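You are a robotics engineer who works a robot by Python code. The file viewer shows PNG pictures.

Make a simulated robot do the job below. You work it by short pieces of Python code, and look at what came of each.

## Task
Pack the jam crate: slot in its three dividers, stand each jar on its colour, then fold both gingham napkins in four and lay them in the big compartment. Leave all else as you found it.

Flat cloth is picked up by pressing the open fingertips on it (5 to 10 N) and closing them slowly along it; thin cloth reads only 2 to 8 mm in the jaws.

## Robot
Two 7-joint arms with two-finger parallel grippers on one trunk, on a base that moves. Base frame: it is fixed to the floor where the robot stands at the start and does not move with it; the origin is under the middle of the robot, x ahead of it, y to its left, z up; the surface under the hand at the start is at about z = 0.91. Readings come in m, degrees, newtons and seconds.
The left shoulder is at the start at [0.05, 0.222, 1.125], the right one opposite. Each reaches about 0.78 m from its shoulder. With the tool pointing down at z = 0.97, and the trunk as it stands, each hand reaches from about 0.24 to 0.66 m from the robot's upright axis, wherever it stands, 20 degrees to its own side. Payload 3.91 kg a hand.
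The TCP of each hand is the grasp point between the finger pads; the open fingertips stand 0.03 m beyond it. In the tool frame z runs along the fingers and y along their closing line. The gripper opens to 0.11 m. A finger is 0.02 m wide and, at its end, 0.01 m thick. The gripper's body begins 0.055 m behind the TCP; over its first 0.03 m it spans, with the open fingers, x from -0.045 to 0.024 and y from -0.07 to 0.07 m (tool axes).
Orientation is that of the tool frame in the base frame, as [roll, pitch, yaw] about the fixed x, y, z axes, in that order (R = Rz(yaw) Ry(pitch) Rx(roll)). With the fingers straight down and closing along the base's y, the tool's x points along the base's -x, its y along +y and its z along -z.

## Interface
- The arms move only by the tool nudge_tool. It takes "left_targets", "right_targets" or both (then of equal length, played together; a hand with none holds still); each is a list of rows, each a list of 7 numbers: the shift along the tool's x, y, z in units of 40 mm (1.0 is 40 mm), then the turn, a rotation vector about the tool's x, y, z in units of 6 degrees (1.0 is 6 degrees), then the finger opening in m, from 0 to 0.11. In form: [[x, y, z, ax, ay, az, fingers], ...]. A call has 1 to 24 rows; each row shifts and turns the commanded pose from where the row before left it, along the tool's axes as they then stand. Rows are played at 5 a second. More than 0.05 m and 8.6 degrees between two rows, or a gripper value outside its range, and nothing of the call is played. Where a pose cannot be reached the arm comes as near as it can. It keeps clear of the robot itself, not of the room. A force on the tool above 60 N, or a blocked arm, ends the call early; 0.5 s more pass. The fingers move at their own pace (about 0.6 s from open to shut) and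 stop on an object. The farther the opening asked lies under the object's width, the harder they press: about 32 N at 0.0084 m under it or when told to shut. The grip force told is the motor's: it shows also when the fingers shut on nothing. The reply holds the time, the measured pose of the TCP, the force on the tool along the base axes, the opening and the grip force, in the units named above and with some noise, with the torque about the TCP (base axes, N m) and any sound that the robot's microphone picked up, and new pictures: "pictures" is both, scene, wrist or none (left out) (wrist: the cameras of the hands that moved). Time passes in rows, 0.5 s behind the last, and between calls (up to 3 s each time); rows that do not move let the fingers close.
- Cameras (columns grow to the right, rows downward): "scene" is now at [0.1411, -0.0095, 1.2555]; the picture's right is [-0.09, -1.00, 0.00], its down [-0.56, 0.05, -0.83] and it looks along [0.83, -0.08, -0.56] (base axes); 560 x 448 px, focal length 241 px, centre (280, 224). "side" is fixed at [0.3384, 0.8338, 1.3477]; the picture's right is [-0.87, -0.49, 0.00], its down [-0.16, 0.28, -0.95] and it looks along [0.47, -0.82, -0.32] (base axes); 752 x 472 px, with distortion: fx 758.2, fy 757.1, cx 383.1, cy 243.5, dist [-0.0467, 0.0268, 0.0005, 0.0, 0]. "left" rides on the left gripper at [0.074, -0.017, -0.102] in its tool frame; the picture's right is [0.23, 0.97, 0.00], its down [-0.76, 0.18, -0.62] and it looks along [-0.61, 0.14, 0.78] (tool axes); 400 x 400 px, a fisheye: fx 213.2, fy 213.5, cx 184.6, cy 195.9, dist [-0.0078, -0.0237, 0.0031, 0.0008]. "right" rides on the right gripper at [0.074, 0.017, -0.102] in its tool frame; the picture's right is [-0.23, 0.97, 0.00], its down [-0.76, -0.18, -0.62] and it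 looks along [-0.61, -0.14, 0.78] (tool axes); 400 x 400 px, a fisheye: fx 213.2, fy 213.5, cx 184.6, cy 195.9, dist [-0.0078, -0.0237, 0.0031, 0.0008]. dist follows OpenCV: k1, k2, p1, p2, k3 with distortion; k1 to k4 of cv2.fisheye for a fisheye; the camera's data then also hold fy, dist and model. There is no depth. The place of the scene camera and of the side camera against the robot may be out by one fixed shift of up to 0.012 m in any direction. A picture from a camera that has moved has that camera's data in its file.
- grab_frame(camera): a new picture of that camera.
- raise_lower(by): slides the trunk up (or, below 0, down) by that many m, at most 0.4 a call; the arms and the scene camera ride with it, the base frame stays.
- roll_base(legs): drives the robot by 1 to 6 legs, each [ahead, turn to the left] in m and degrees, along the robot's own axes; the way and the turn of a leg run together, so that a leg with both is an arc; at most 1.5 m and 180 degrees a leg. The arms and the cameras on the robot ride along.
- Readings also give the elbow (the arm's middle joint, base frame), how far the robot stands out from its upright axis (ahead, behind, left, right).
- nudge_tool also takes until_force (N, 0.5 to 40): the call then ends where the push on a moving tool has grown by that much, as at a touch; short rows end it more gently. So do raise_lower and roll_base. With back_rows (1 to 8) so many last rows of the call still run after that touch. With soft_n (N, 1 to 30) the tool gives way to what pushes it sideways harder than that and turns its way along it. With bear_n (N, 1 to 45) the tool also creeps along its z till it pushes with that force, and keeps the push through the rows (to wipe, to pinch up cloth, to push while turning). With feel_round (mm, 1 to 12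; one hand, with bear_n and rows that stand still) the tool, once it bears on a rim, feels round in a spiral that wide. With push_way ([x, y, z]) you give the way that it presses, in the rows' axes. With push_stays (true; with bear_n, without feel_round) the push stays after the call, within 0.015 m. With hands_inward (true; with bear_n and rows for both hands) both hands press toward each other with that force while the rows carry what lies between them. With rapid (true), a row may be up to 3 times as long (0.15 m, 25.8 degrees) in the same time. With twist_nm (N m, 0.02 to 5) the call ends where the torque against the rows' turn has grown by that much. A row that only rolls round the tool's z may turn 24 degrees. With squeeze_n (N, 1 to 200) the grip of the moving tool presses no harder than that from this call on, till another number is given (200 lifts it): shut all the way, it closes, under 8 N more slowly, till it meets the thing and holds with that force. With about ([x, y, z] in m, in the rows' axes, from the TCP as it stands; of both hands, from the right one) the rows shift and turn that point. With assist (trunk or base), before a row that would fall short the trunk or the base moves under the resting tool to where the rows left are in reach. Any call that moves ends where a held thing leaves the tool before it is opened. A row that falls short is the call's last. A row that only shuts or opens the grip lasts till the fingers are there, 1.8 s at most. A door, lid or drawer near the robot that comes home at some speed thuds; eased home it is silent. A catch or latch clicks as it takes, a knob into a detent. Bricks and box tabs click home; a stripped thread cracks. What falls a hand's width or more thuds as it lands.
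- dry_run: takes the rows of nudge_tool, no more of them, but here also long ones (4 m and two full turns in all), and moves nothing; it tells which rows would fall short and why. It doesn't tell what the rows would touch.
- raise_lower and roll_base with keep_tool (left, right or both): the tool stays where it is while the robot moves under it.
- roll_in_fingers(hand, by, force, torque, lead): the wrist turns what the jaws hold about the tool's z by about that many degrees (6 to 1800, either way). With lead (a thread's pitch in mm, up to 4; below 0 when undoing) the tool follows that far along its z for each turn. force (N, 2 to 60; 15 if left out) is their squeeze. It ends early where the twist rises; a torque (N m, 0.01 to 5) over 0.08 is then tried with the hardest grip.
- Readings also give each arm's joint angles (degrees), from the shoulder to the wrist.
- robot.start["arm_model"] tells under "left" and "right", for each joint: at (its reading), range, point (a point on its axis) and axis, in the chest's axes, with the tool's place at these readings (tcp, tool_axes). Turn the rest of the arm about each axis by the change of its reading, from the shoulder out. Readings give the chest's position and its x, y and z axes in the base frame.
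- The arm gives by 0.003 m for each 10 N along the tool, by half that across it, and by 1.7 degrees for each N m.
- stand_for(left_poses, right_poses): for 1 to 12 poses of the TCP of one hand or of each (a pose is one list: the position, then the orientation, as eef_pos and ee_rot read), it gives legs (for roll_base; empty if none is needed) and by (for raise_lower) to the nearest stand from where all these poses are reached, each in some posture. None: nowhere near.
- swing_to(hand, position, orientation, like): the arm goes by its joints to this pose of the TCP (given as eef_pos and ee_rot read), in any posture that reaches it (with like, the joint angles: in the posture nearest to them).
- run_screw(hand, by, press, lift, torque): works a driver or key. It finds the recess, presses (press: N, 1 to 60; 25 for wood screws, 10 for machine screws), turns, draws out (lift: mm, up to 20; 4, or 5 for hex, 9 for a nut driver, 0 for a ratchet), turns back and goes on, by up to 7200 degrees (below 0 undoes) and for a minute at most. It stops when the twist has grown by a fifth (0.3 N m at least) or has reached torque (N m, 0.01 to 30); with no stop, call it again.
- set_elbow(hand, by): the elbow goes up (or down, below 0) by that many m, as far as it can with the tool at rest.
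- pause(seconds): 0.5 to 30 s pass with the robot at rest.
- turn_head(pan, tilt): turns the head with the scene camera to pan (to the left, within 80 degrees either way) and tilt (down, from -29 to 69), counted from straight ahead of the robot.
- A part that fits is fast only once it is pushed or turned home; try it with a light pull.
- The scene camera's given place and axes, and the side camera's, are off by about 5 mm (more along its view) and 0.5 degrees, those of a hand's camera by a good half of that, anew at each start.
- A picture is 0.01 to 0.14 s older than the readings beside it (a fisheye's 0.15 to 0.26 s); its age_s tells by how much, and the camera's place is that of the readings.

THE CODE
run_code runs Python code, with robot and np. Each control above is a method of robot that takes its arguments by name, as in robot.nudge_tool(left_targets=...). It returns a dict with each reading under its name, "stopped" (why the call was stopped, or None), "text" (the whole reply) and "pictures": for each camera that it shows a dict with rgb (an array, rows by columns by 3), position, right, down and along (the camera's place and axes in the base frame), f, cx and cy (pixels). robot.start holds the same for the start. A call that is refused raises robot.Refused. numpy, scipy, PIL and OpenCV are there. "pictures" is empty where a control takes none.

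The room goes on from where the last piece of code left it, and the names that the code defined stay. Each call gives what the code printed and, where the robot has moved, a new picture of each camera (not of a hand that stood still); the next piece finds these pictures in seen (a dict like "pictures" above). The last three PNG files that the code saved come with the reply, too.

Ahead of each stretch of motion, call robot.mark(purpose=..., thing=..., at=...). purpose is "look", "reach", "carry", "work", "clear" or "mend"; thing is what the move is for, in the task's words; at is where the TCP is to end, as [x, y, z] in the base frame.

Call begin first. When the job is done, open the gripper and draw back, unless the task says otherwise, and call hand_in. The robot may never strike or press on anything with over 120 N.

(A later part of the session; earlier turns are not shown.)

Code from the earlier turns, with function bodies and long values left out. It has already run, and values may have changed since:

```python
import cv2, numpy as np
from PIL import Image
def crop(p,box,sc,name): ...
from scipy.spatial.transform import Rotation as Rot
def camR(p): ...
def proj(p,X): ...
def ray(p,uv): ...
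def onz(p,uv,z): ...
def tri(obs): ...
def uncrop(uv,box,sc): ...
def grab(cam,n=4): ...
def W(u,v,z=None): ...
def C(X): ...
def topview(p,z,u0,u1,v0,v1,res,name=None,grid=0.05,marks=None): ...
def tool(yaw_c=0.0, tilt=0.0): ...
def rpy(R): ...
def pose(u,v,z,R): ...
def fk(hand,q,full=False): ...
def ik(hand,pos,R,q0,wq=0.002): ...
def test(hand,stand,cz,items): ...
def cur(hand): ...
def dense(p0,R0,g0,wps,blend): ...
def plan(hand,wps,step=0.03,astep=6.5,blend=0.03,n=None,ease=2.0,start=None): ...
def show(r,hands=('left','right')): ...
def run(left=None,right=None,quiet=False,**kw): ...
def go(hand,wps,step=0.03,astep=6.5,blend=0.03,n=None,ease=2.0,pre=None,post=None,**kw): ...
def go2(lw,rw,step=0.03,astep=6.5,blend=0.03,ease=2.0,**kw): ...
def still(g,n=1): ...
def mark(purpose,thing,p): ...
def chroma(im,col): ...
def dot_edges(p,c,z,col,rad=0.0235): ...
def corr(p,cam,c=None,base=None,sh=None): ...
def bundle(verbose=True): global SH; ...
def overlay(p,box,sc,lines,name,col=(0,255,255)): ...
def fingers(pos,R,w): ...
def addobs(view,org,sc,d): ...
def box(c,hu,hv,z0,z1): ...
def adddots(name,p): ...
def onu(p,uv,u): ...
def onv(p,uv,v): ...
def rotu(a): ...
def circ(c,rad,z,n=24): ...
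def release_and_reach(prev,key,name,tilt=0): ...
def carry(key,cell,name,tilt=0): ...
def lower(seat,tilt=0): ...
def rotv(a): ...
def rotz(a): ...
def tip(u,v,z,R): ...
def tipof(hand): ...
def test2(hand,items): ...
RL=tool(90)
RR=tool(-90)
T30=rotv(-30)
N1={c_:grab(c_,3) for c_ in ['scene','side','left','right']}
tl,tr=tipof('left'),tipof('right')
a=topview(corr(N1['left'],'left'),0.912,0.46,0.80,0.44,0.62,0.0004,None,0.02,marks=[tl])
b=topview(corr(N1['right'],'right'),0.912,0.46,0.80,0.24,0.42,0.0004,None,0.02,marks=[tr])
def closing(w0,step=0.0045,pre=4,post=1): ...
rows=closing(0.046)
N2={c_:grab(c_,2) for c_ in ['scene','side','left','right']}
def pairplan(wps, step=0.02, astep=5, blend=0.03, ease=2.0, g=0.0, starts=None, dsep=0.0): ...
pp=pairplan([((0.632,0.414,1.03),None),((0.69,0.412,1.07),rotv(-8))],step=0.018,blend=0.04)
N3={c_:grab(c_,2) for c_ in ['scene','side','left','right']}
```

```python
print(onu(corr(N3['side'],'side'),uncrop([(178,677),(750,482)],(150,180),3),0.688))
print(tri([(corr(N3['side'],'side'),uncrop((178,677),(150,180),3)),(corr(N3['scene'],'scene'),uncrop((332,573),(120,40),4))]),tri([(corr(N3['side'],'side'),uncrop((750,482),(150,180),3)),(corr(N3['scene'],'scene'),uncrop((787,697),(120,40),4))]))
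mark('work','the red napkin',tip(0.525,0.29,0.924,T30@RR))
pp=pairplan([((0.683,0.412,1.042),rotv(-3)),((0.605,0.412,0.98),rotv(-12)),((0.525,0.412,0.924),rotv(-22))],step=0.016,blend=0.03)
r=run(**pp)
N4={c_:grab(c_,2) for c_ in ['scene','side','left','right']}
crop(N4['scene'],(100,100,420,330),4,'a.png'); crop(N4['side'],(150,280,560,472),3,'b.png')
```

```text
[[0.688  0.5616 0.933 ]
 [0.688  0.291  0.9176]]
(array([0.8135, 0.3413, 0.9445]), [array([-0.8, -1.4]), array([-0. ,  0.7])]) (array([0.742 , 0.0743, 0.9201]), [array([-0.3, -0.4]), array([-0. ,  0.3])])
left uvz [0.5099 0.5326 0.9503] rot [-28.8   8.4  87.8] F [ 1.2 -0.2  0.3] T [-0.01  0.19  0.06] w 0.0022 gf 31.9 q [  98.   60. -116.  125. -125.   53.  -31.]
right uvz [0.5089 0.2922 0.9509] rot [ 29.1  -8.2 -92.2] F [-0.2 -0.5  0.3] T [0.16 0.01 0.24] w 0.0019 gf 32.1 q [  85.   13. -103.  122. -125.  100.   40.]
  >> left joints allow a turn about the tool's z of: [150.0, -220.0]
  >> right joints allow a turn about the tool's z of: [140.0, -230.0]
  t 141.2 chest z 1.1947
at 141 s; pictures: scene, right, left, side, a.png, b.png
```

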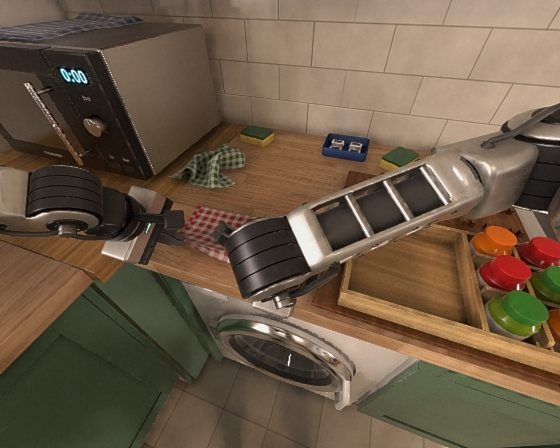

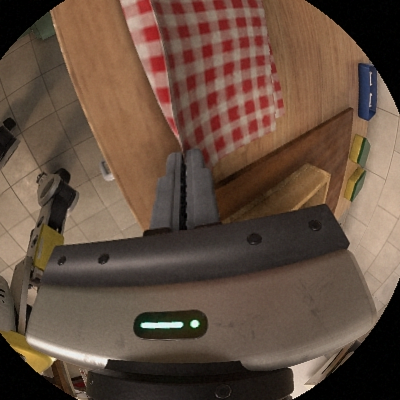

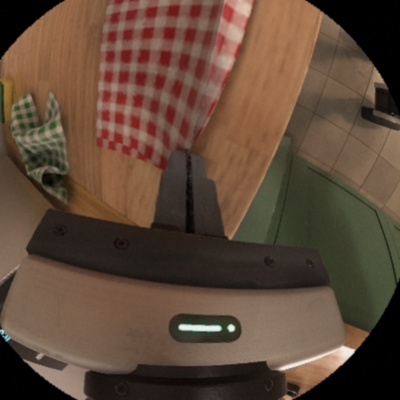

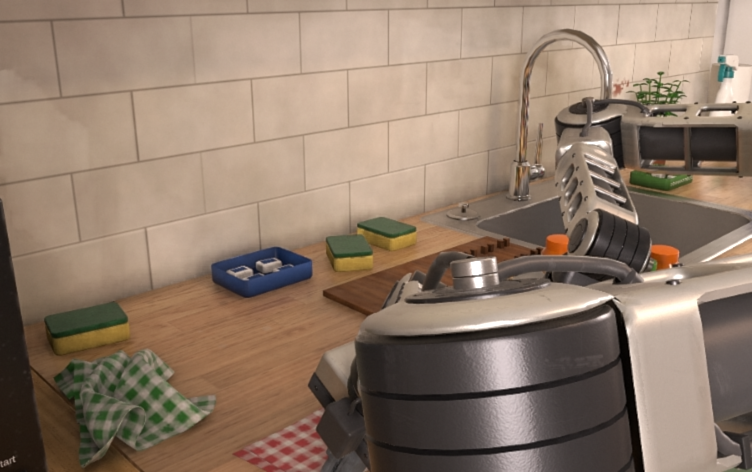

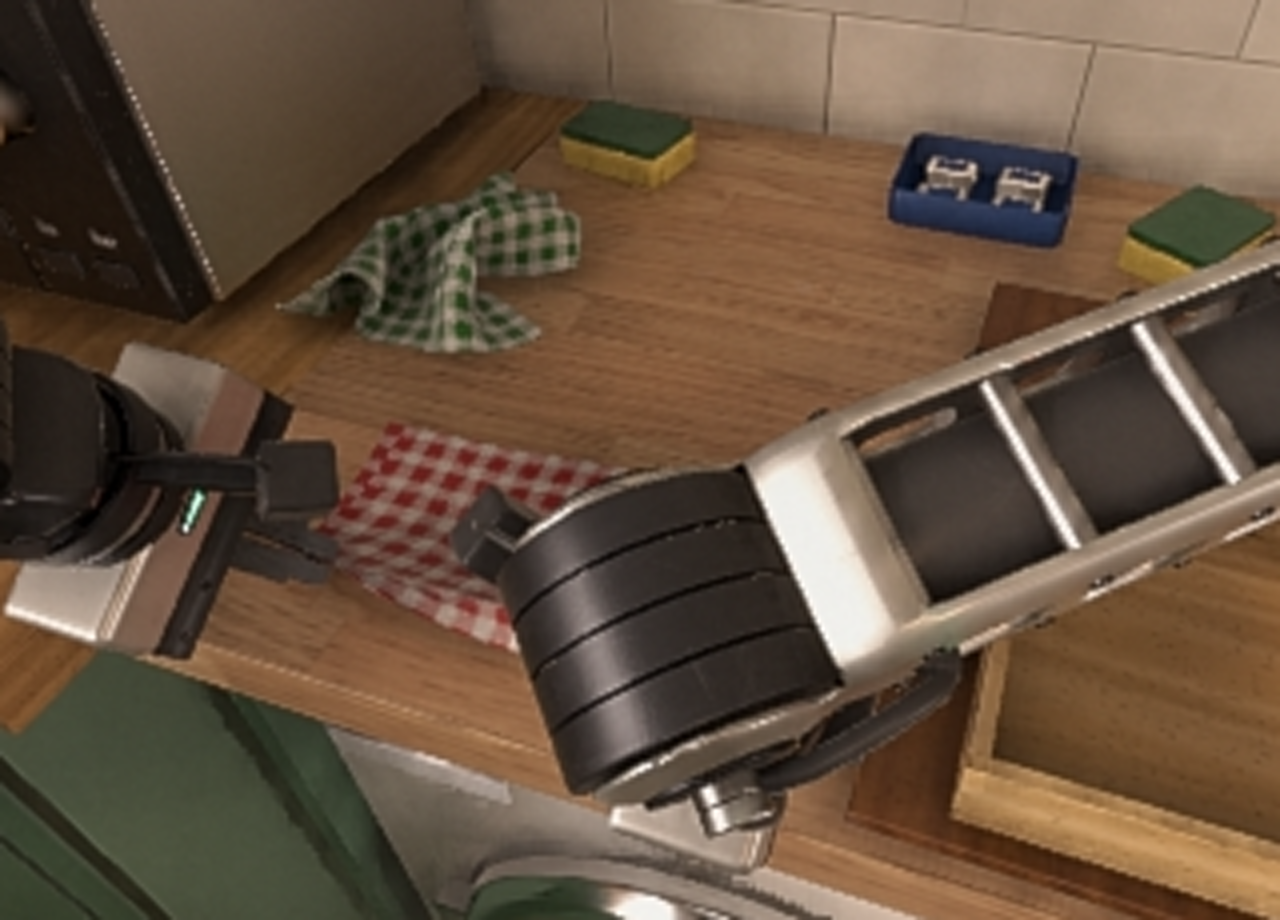

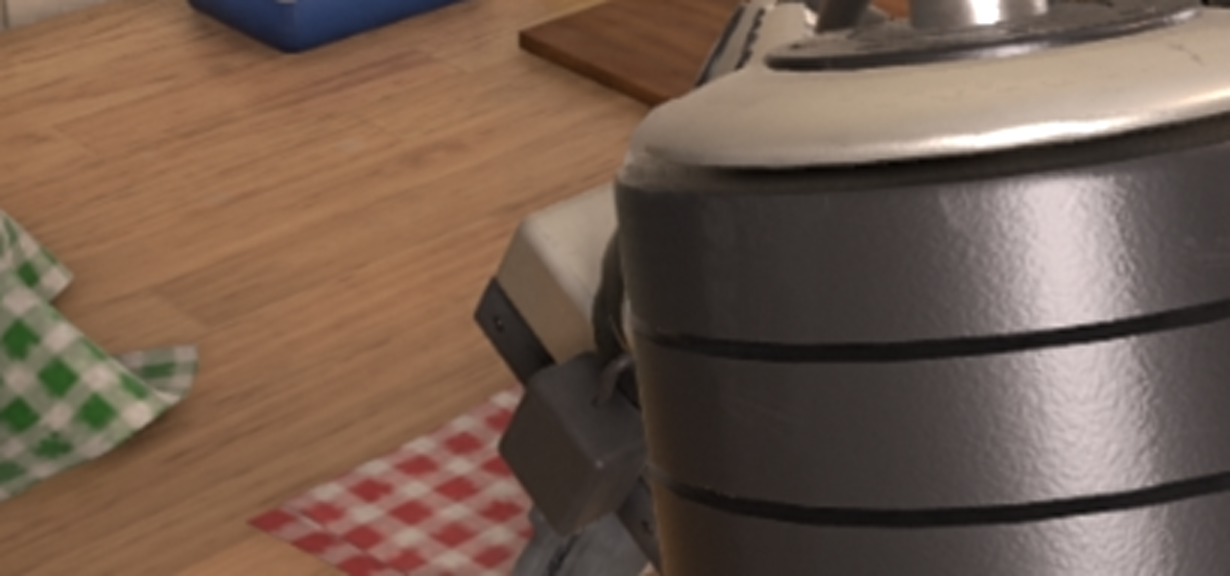

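```python
def rows_to(hand,poses,g):
    p,R=cur(hand); out=[]
    for pn,Rn in poses:
        out.append([float(a) for a in np.r_[R.T@(pn-p)/0.04,np.degrees(Rot.from_matrix(R.T@Rn).as_rotvec())/6,g]]); p,R=pn,Rn
    return out
def pairposes(mid,Rp,sep,tl,tr,yl=180,yr=0):
    # at Rp=I the left hand is the near one, the right hand the far one
    RLn=Rp@rotv(-tl)@tool(yl); RRn=Rp@rotv(tr)@tool(yr); m=W(*mid); d=Rp@W(sep/2,0,0)
    return (m-d-RLn[:,2]*0.03,RLn),(m+d-RRn[:,2]*0.03,RRn)
for tl_,tr_ in [(35,10),(40,10),(30,15)]:
    seq=[pairposes((0.583,0.412,1.0),np.eye(3),0.2,tl_,tr_),pairposes((0.583,0.412,0.915),np.eye(3),0.105,tl_,tr_),pairposes((0.6,0.4,1.07),np.eye(3),0.105,tl_,tr_),pairposes((0.68,0.26,1.09),rotz(-45),0.105,tl_,tr_),pairposes((0.715,0.118,1.07),rotz(-90),0.105,tl_,tr_),pairposes((0.55,0.118,0.945),rotv(-15)@rotz(-90),0.105,tl_,tr_)]
    print(tl_,tr_)
    if tl_==35:
        test2('left',[s[0] for s in seq]); test2('right',[s[1] for s in seq])
    print(robot.dry_run(left_targets=rows_to('left',[s[0] for s in seq],0.0),right_targets=rows_to('right',[s[1] for s in seq],0.0))['text'])
```

```text
35 10
left [0.4658 0.412  1.0246] [  67.   43.  -71.  142. -130.   95.   70.] err 6.7 1.5
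left [0.5133 0.412  0.9396] [  58.   42.  -80.  130. -147.   81.   66.] err 0.0 0.0
left [0.5303 0.4    1.0946] [  77.   34.  -65.  129. -120.   98.   65.] err 0.0 0.0
left [0.6307 0.3093 1.1146] [  80.   18.  -63.   96. -103.   80.    9.] err 0.0 0.0
left [0.715  0.1877 1.0946] [ 96. -21. -90.  22. -54.  79. -68.] err 5.3 1.4
left [0.5436 0.1877 0.9687] [  94.    9. -109.  104.  -95.   34.  -18.] err 0.0 0.0
right [0.6882 0.412  1.0295] [  92.  -20.  -85.    8.  -86.   98. -132.] err 3.1 0.8
right [0.6407 0.412  0.9445] [  82.   -6.  -88.   41.  -88.   90. -113.] err 0.0 0.0
right [0.6577 0.4    1.0995] [  97.   -7.  -82.   36.  -82.  105. -115.] err 0.0 0.0
right [0.7208 0.2192 1.1195] [ 97.  31. -79.  69. -80. 103. -74.] err 0.0 0.0
right [0.715  0.0603 1.0995] [ 95.  61. -79.  92. -81.  97. -38.] err 0.0 0.0
right [0.5424 0.0603 0.9735] [  82.   83.  -93.  142. -109.   72.  -10.] err 10.8 2.7
left hand would fall short: row 1, 5 (row 1: joint 4 at its end (1 is at the shoulder); short by 0.005 m and 2.0 degrees; the last pose is in reach with the trunk moved by -0.25 m; with assist the robot looks for a place from which the rows are in reach)
right hand would fall short: row 1, 6 (row 1: the arm is stretched; short by 0.004 m and 1.0 degrees; the last pose is in reach with the trunk moved by -0.15 m; with assist the robot looks for a place from which the rows are in reach)
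40 10
left hand would fall short: row 1 (row 1: joint 4 at its end (1 is at the shoulder); short by 0.03 m and 18.0 degrees; the last pose is in reach with the trunk moved by -0.25 m; with assist the robot looks for a place from which the rows are in reach)
right hand would fall short: row 1, 6 (row 1: the arm is stretched; short by 0.004 m and 1.0 degrees; the last pose is in reach with the trunk moved by -0.15 m; with assist the robot looks for a place from which the rows are in reach)
30 15
left hand would fall short: row 5 (row 5: joint 2 at its end (1 is at the shoulder); short by 0.01 m and 3.0 degrees; the last pose is in reach with the trunk moved by -0.25 m; with assist the robot looks for a place from which the rows are in reach)
right hand would fall short: row 1, 6 (row 1: the arm is stretched; short by 0.012 m and 5.0 degrees; the last pose is in reach with the trunk moved by -0.15 m; with assist the robot looks for a place from which the rows are in reach)
at 141 s; pictures: scene, side
```

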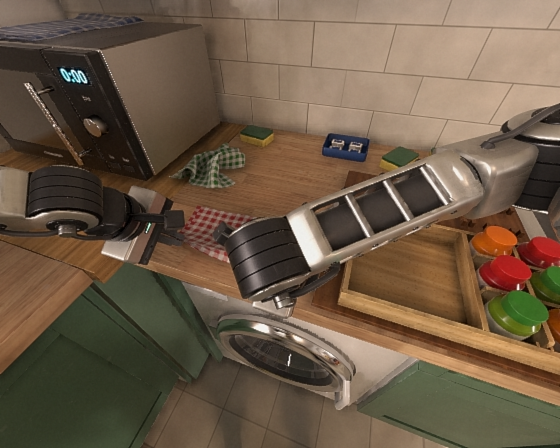

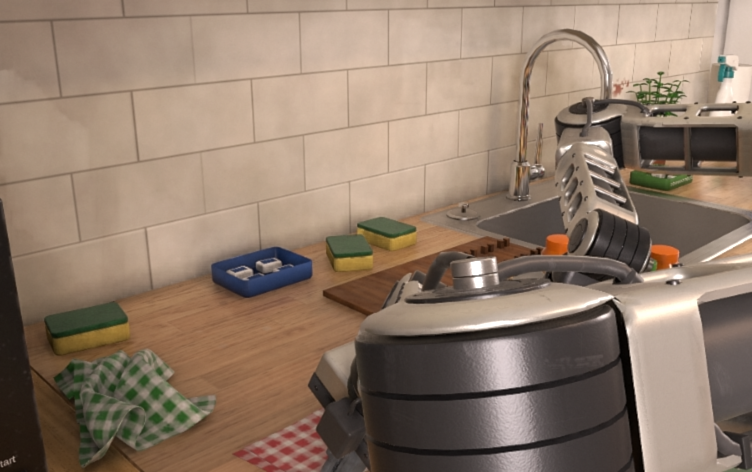

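```python
RLn=rotv(-35)@tool(180); RRf=rotv(10)@tool(0)
pl,Rl_=cur('left'); pr,Rr_=cur('right')
mark('clear','the red napkin',pr-Rr_[:,2]*0.03)
run(left=still(0.012)+still(0.022),right=still(0.012)+still(0.022),quiet=True)
lw=[(pl-Rl_[:,2]*0.028+[0,0,0.006],None,0.024),(tip(0.535,0.52,0.96,RLn),RLn,0.046)]
rw=[(pr-Rr_[:,2]*0.022+[0,0,0.01],None,0.024),(tip(0.645,0.31,0.975,RRf),RRf,0.046)]
n=max(len(plan('left',lw,astep=7.5,step=0.02,blend=0.01)),len(plan('right',rw,astep=7.5,step=0.02,blend=0.01)))
d=robot.dry_run(left_targets=plan('left',lw,astep=7.5,step=0.02,blend=0.01,n=n),right_targets=plan('right',rw,astep=7.5,step=0.02,blend=0.01,n=n))['text']; print(n,d)
if 'every row' in d:
    mark('reach','the red napkin',tip(0.64,0.412,0.915,RRf))
    r=go2(lw,rw,astep=7.5,step=0.02,blend=0.01)
    N5={c_:grab(c_,3) for c_ in ['scene','side','left','right']}
    a=topview(corr(N5['left'],'left'),0.914,0.46,0.72,0.24,0.60,0.0005,None,0.02)
    b=topview(corr(N5['right'],'right'),0.914,0.46,0.72,0.24,0.60,0.0005,None,0.02)
    c=topview(corr(N5['scene'],'scene'),0.914,0.46,0.72,0.24,0.60,0.0005,None,0.02)
    Image.fromarray(np.vstack([np.hstack([a,b]),np.hstack([c,c*0])])).save('a.png')
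```

```text
17 every row is in reach
left uvz [0.5183 0.5201 0.9845] rot [  12.4   32.8 -176.2] F [-0.8  0.2 -2.7] T [ 0.14 -0.4   0.02] w 0.0443 gf 0.0 q [  88.   62.  -99.  128. -127.   59.   57.]
right uvz [0.6499 0.3091 1.0049] rot [3.1 9.6 0.1] F [ 0.4 -0.7 -0.9] T [ 0.2  -0.01 -0.12] w 0.0448 gf 0.0 q [  92.   18.  -93.   72.  -78.   91. -106.]
  >> left joints allow a turn about the tool's z of: [250.0, -120.0]
  >> right joints allow a turn about the tool's z of: [300.0, -60.0]
  t 145.8 chest z 1.1942
at 146 s; pictures: scene, right, left, side, a.png
```

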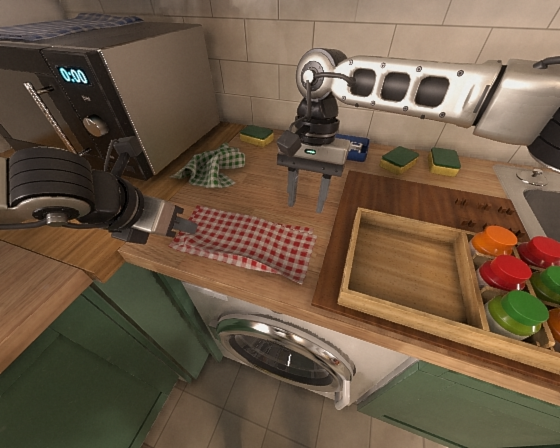

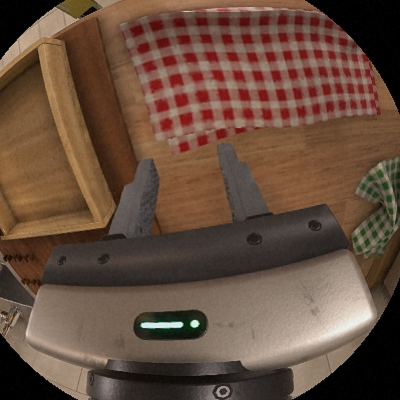

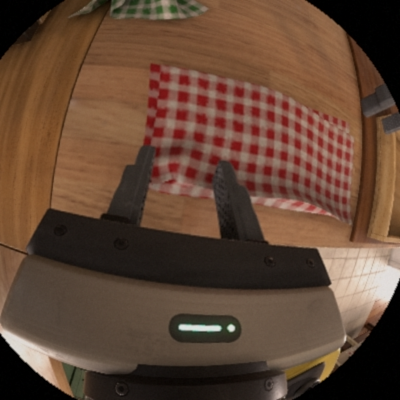

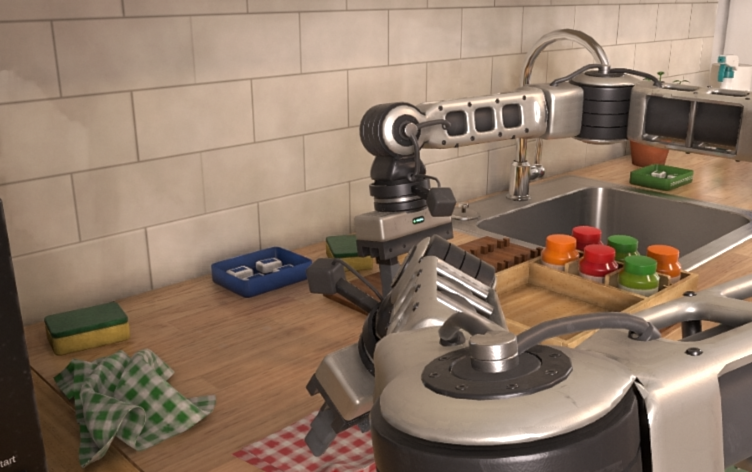

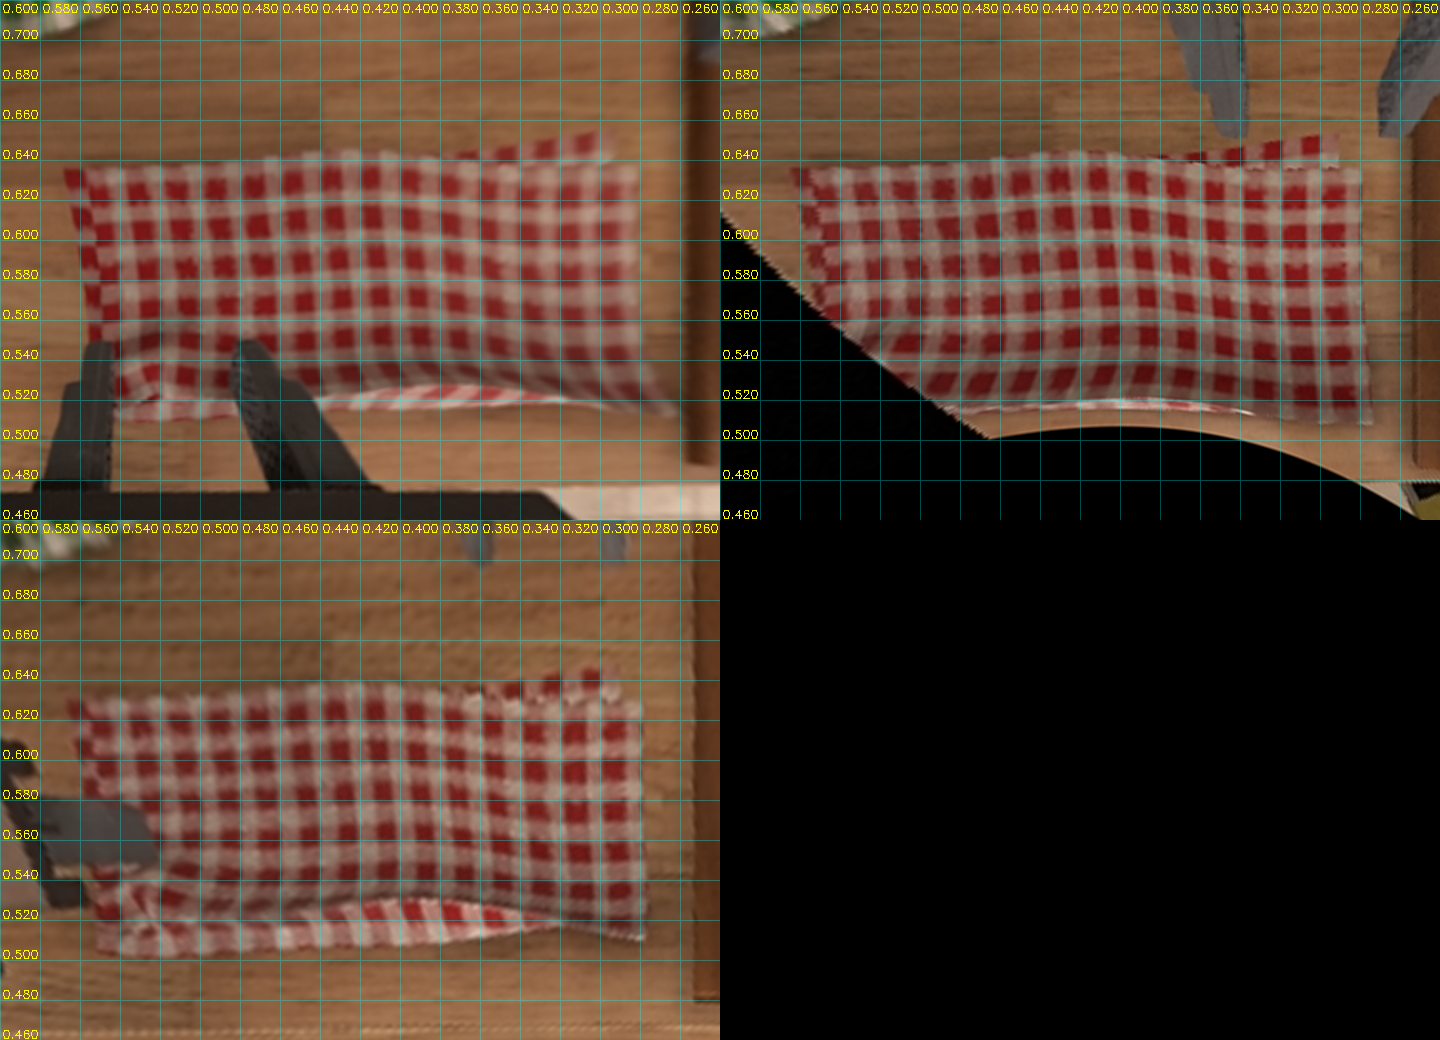

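```python
RLn=rotv(-38)@tool(180); RRf=rotv(13)@tool(0)
lw=[(tip(0.532,0.415,0.958,RLn),RLn,0.05),(tip(0.532,0.415,0.925,RLn),RLn,0.05)]
rw=[(tip(0.625,0.421,0.958,RRf),RRf,0.05),(tip(0.625,0.421,0.920,RRf),RRf,0.05)]
n=max(len(plan('left',lw,step=0.02,blend=0.015)),len(plan('right',rw,step=0.02,blend=0.015)))
d=robot.dry_run(left_targets=plan('left',lw,step=0.02,blend=0.015,n=n),right_targets=plan('right',rw,step=0.02,blend=0.015,n=n))['text']; print(n,d)
if 'every row' in d:
    mark('reach','the red napkin',tip(0.625,0.421,0.915,RRf))
    r=go2(lw,rw,step=0.02,blend=0.015)
    print(tipof('left'),tipof('right'))
    N6={c_:grab(c_,2) for c_ in ['scene','side','left','right']}
    crop(N6['scene'],(100,40,420,330),3.5,'a.png')
```

```text
10 every row is in reach
left uvz [0.5141 0.4151 0.9479] rot [  13.3   36.1 -175.5] F [-0.4 -0.3  2. ] T [0.09 0.24 0.09] w 0.0502 gf 0.1 q [  80.   43. -102.  132. -147.   72.   81.]
right uvz [0.6313 0.4209 0.9492] rot [ 3.6 12.   0.3] F [ 0.8 -0.8  1.3] T [0.07 0.08 0.07] w 0.0508 gf 0.1 q [  85.   -9.  -94.   37.  -79.   89. -114.]
  >> left joints allow a turn about the tool's z of: [290.0, -140.0]
  >> right joints allow a turn about the tool's z of: [290.0, -50.0]
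  t 148.2 chest z 1.1937
[0.5326 0.4151 0.9243] [0.6249 0.4208 0.9199]
at 148 s; pictures: scene, right, left, side, a.png
```

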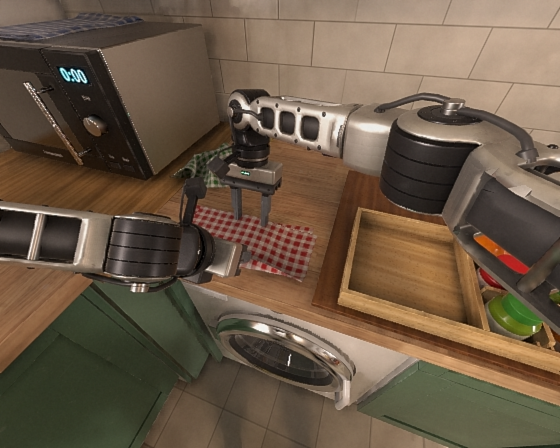

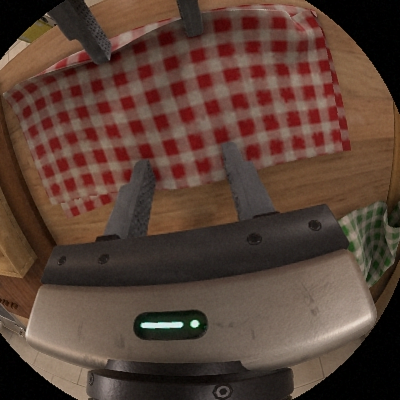

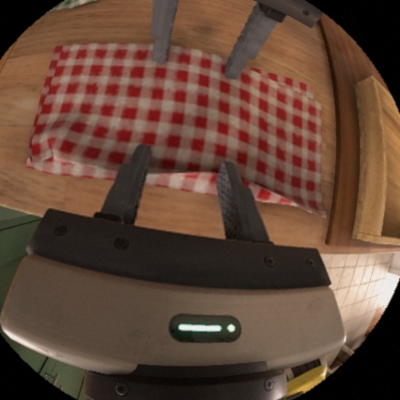

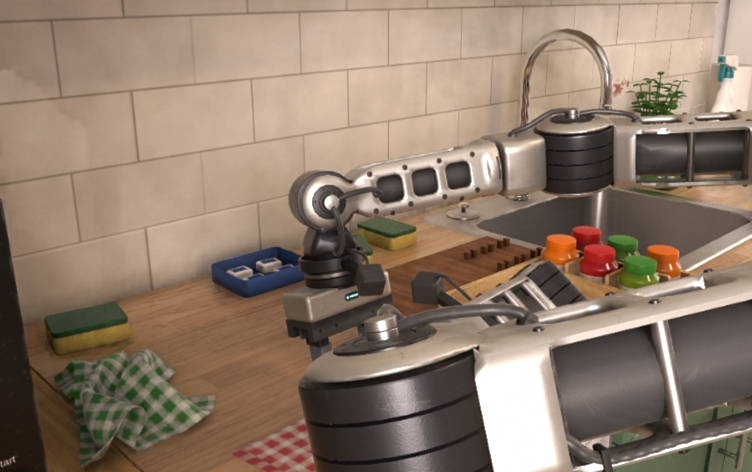

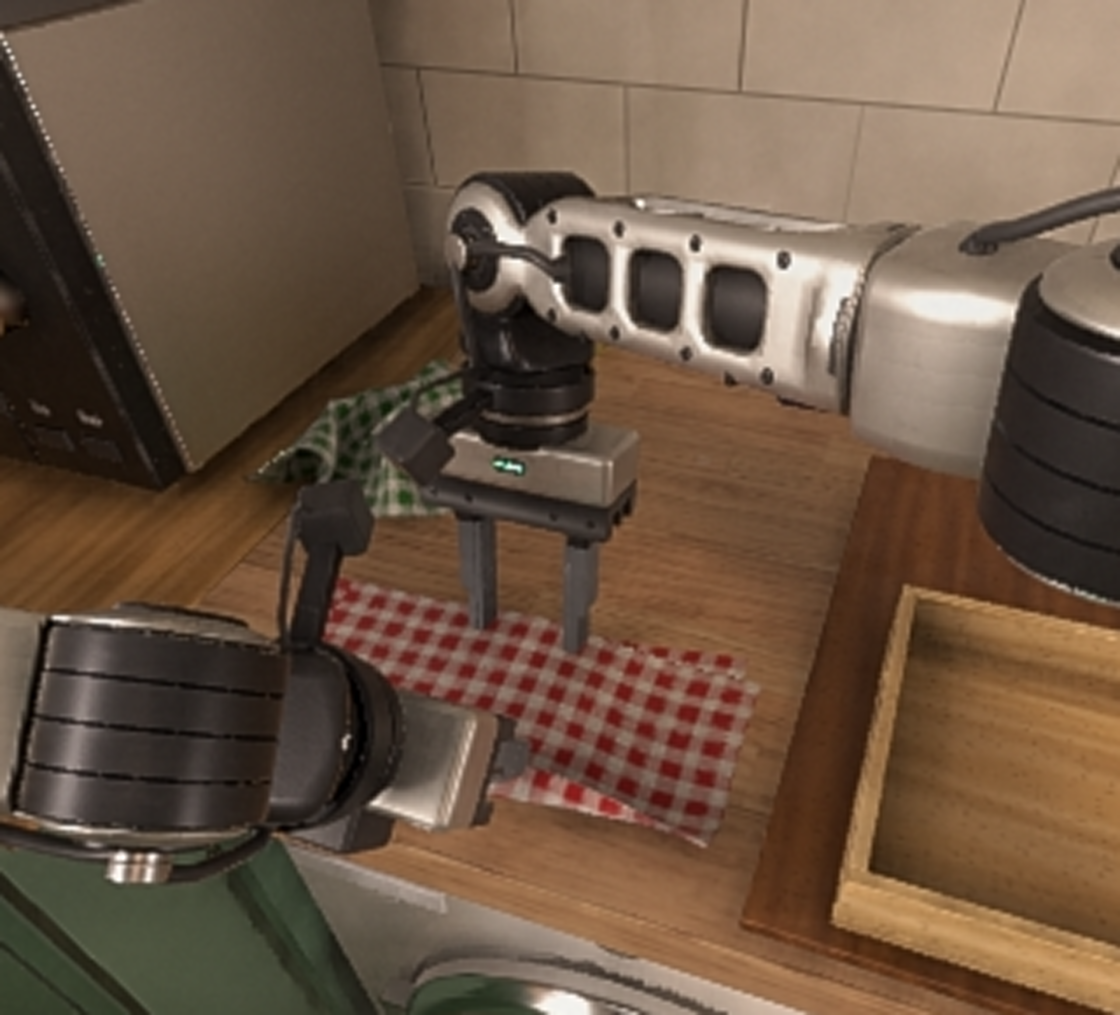

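```python
mark('work','the red napkin',tip(0.623,0.421,0.914,RRf))
r=go2([(tip(0.532,0.415,0.9205,RLn),RLn,0.05)],[(tip(0.623,0.421,0.9165,RRf),RRf,0.05)],step=0.005,ease=0.5,quiet=True)
rows=closing(0.05,pre=5)
a=np.radians(26)
r=run(left=rows,right=rows,bear_n=8,push_way=[float(-np.sin(a)),0,float(np.cos(a))])
print(tipof('left'),tipof('right'))
N7={c_:grab(c_,2) for c_ in ['scene','left','right']}
crop(N7['left'],(10,0,340,240),4,'a.png'); crop(N7['right'],(0,0,360,240),3.6,'b.png')
```

```text
left uvz [0.5143 0.4141 0.9414] rot [  13.4   36.3 -176. ] F [-1.  -0.4  7.7] T [-0.04 -0.21 -0.01] w 0.0024 gf 31.8 q [  79.   43. -103.  131. -148.   71.   81.]
right uvz [0.6308 0.4215 0.9433] rot [ 4.4 12.5  1. ] F [-0.9  0.   7.1] T [ 0.02  0.09 -0.13] w 0.0086 gf 29.3 q [  84.  -10.  -94.   35.  -79.   89. -116.]
  >> left joints allow a turn about the tool's z of: [290.0, -130.0]
  >> right joints allow a turn about the tool's z of: [290.0, -50.0]
  t 156.1 chest z 1.1937
[0.5329 0.414  0.9179] [0.624  0.4216 0.9141]
at 156 s; pictures: scene, right, left, side, a.png, b.png
```

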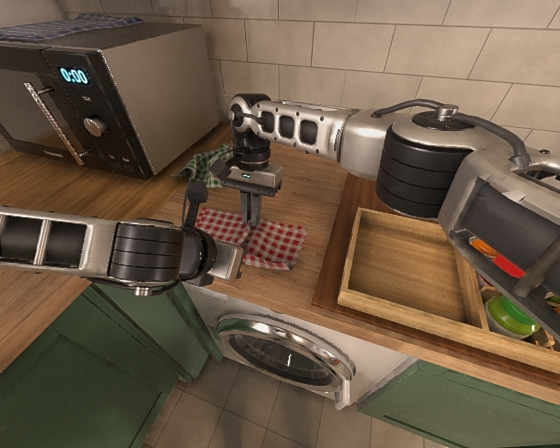

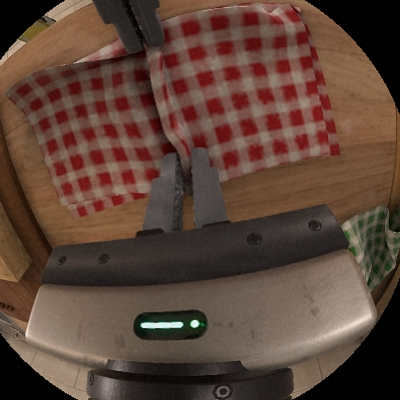

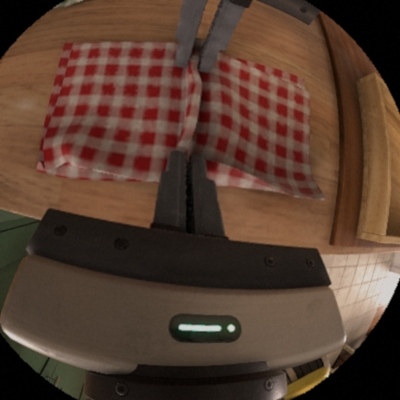

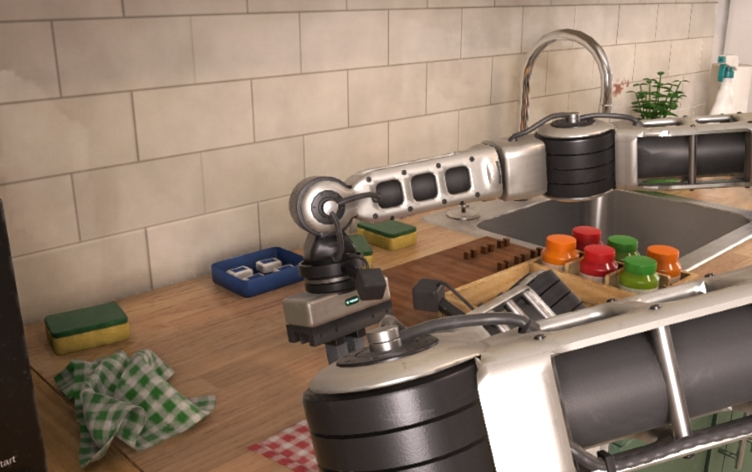

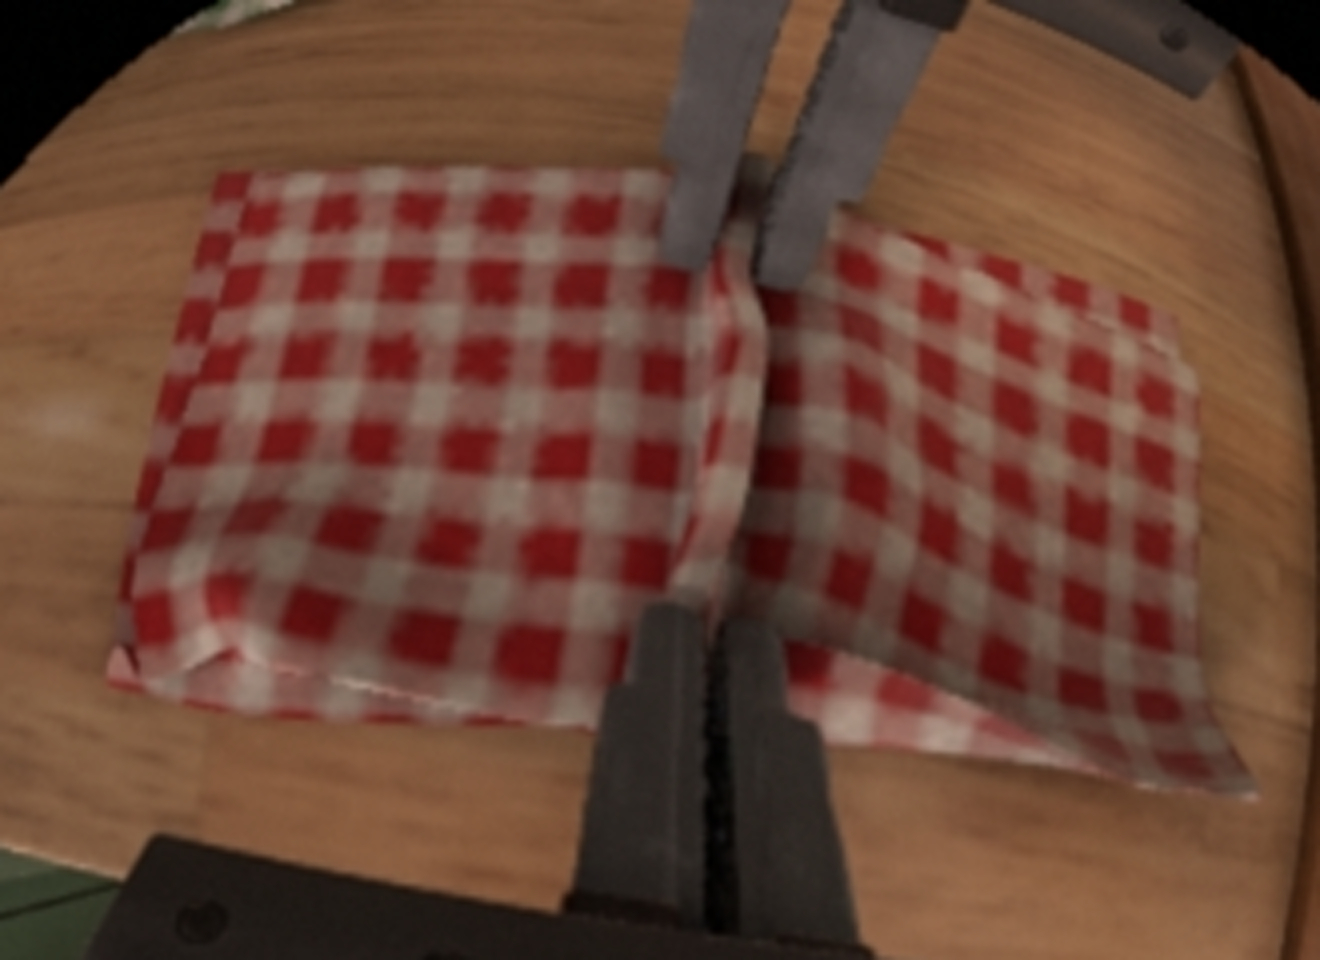

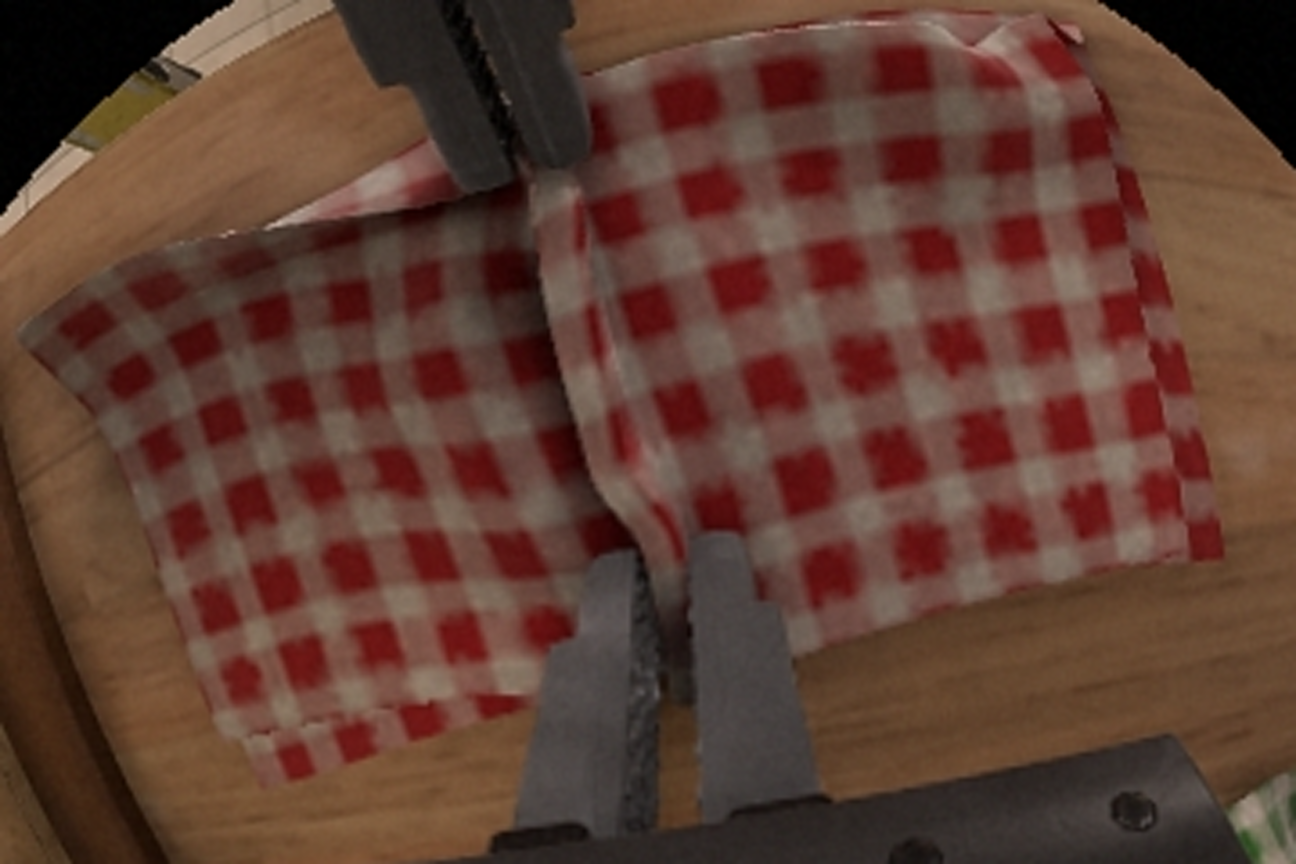

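```python
mark('carry','the red napkin',tip(0.55,0.07,0.94,tool(-90)))
pp=pairplan([((0.58,0.417,1.03),None),((0.60,0.385,1.11),rotz(-12))],step=0.018,blend=0.04)
print(robot.dry_run(left_targets=pp['left'],right_targets=pp['right'])['text'])
r=run(**pp); print(tipof('left'),tipof('right'))
N8={c_:grab(c_,2) for c_ in ['scene','side','left','right']}
crop(N8['scene'],(120,20,440,300),3.5,'a.png'); crop(N8['side'],(250,180,560,472),3,'b.png')
```

```text
every row is in reach
left uvz [0.5391 0.3955 1.1313] rot [ 13.2  35.7 172. ] F [-0.5 -0.9 -2.5] T [ 0.12 -0.34  0.16] w 0.0024 gf 33.0 q [ 101.   42.  -83.  127. -106.   75.   57.]
right uvz [0.6526 0.3788 1.133 ] rot [  3.8  12.5 -11.3] F [ 0.  -0.1 -0.3] T [ 0.08  0.   -0.21] w 0.0086 gf 28.7 q [ 102.   -0.  -86.   44.  -71.  104. -101.]
  >> left joints allow a turn about the tool's z of: [230.0, -120.0]
  >> right joints allow a turn about the tool's z of: [280.0, -70.0]
  t 159.3 chest z 1.1944
[0.5571 0.3916 1.1076] [0.6459 0.38   1.1038]
at 160 s; pictures: scene, right, left, side, a.png, b.png
```

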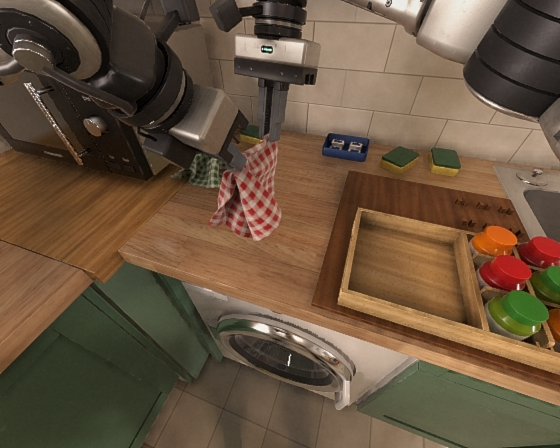

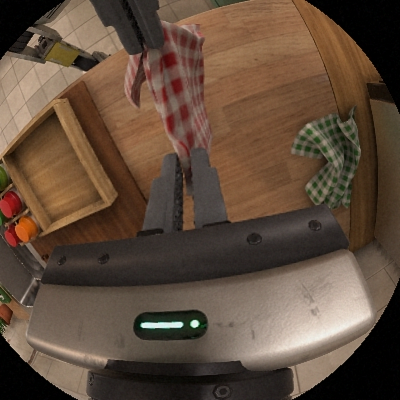

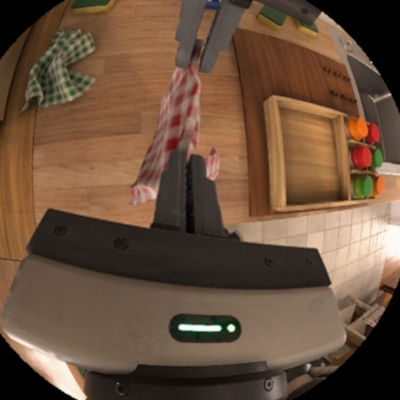

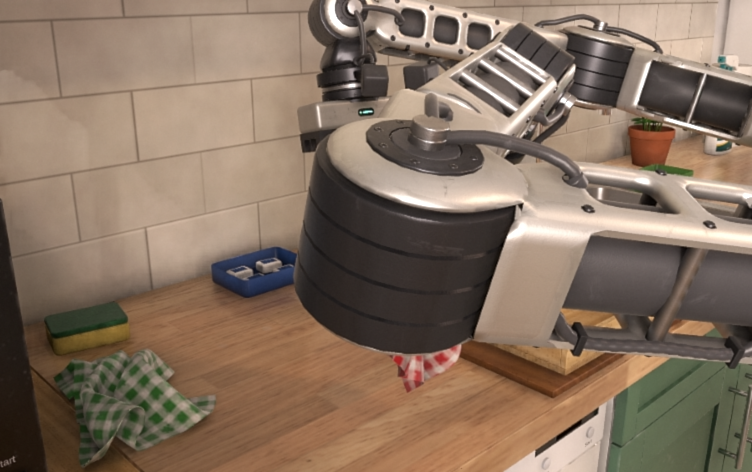

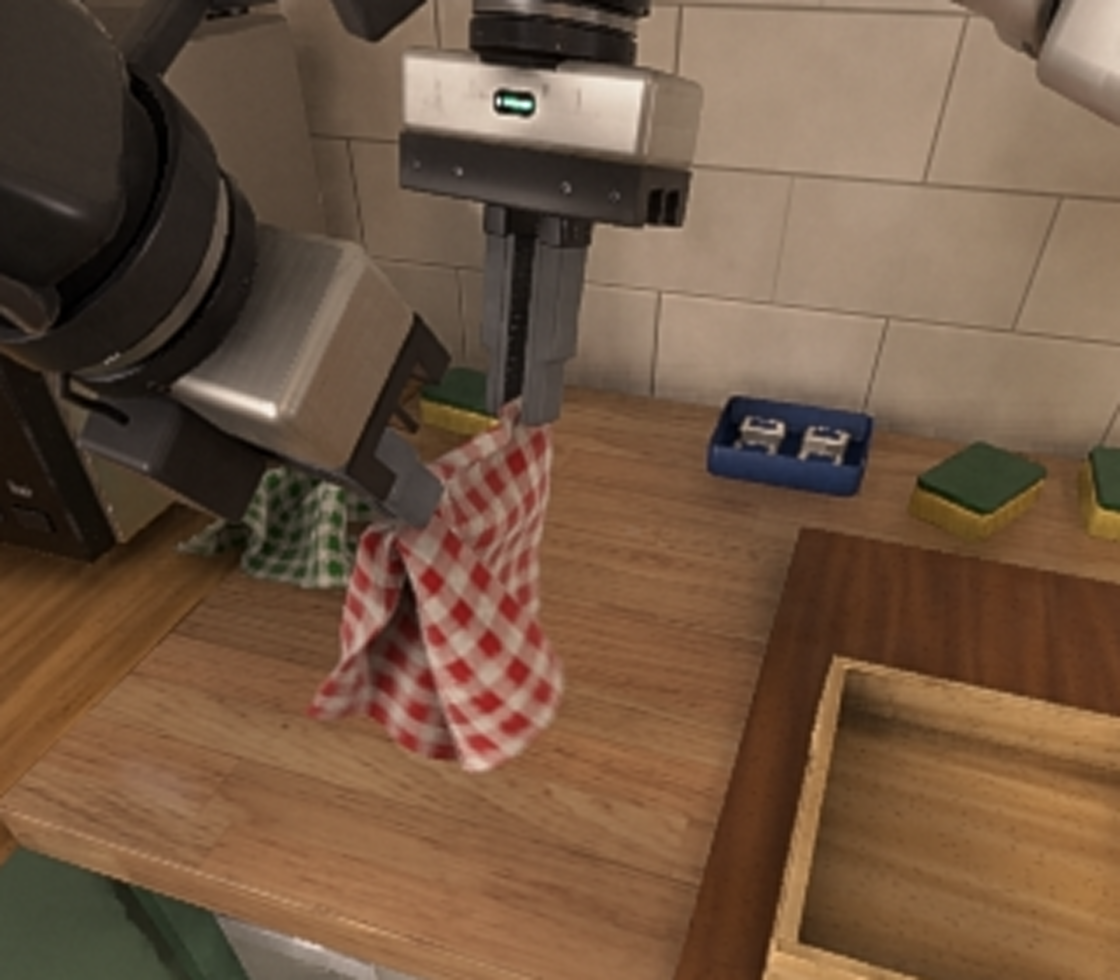

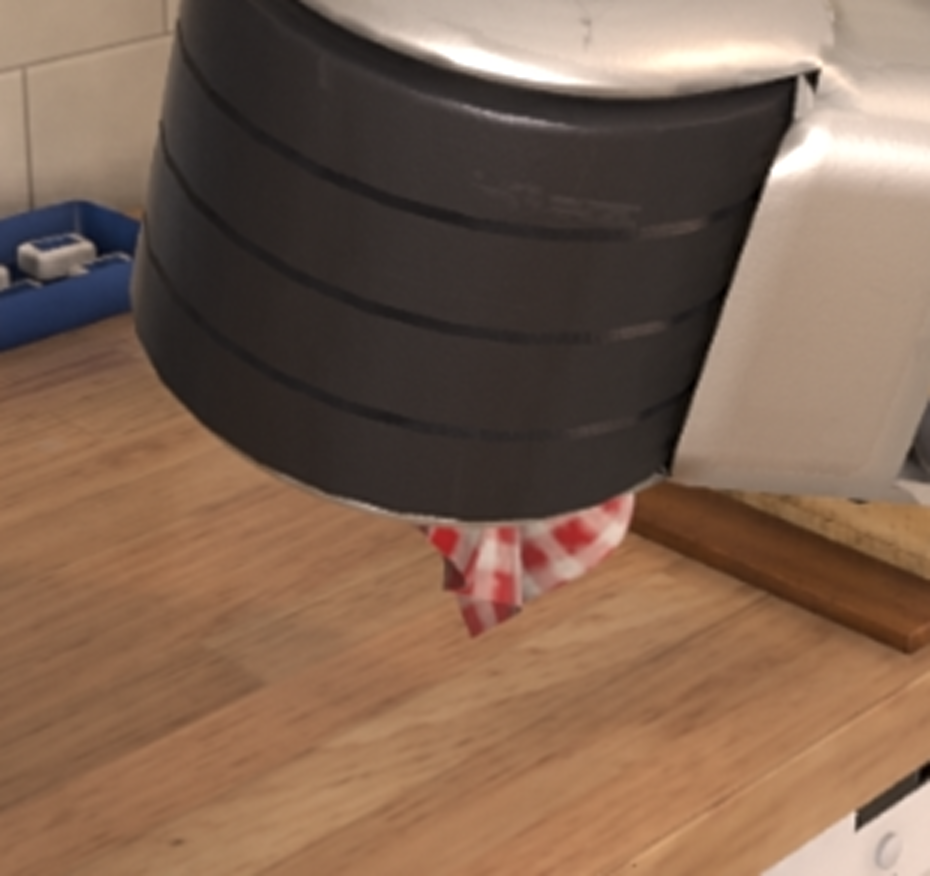

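```python
N8={c_:grab(c_,5) for c_ in ['scene','side','left','right']}
crop(N8['left'],(110,20,260,220),6,'a.png'); crop(N8['right'],(90,0,250,200),6,'b.png'); crop(N8['scene'],(195,120,305,250),9,'c.png')
```

```text
at 160 s; pictures: a.png, b.png, c.png
```

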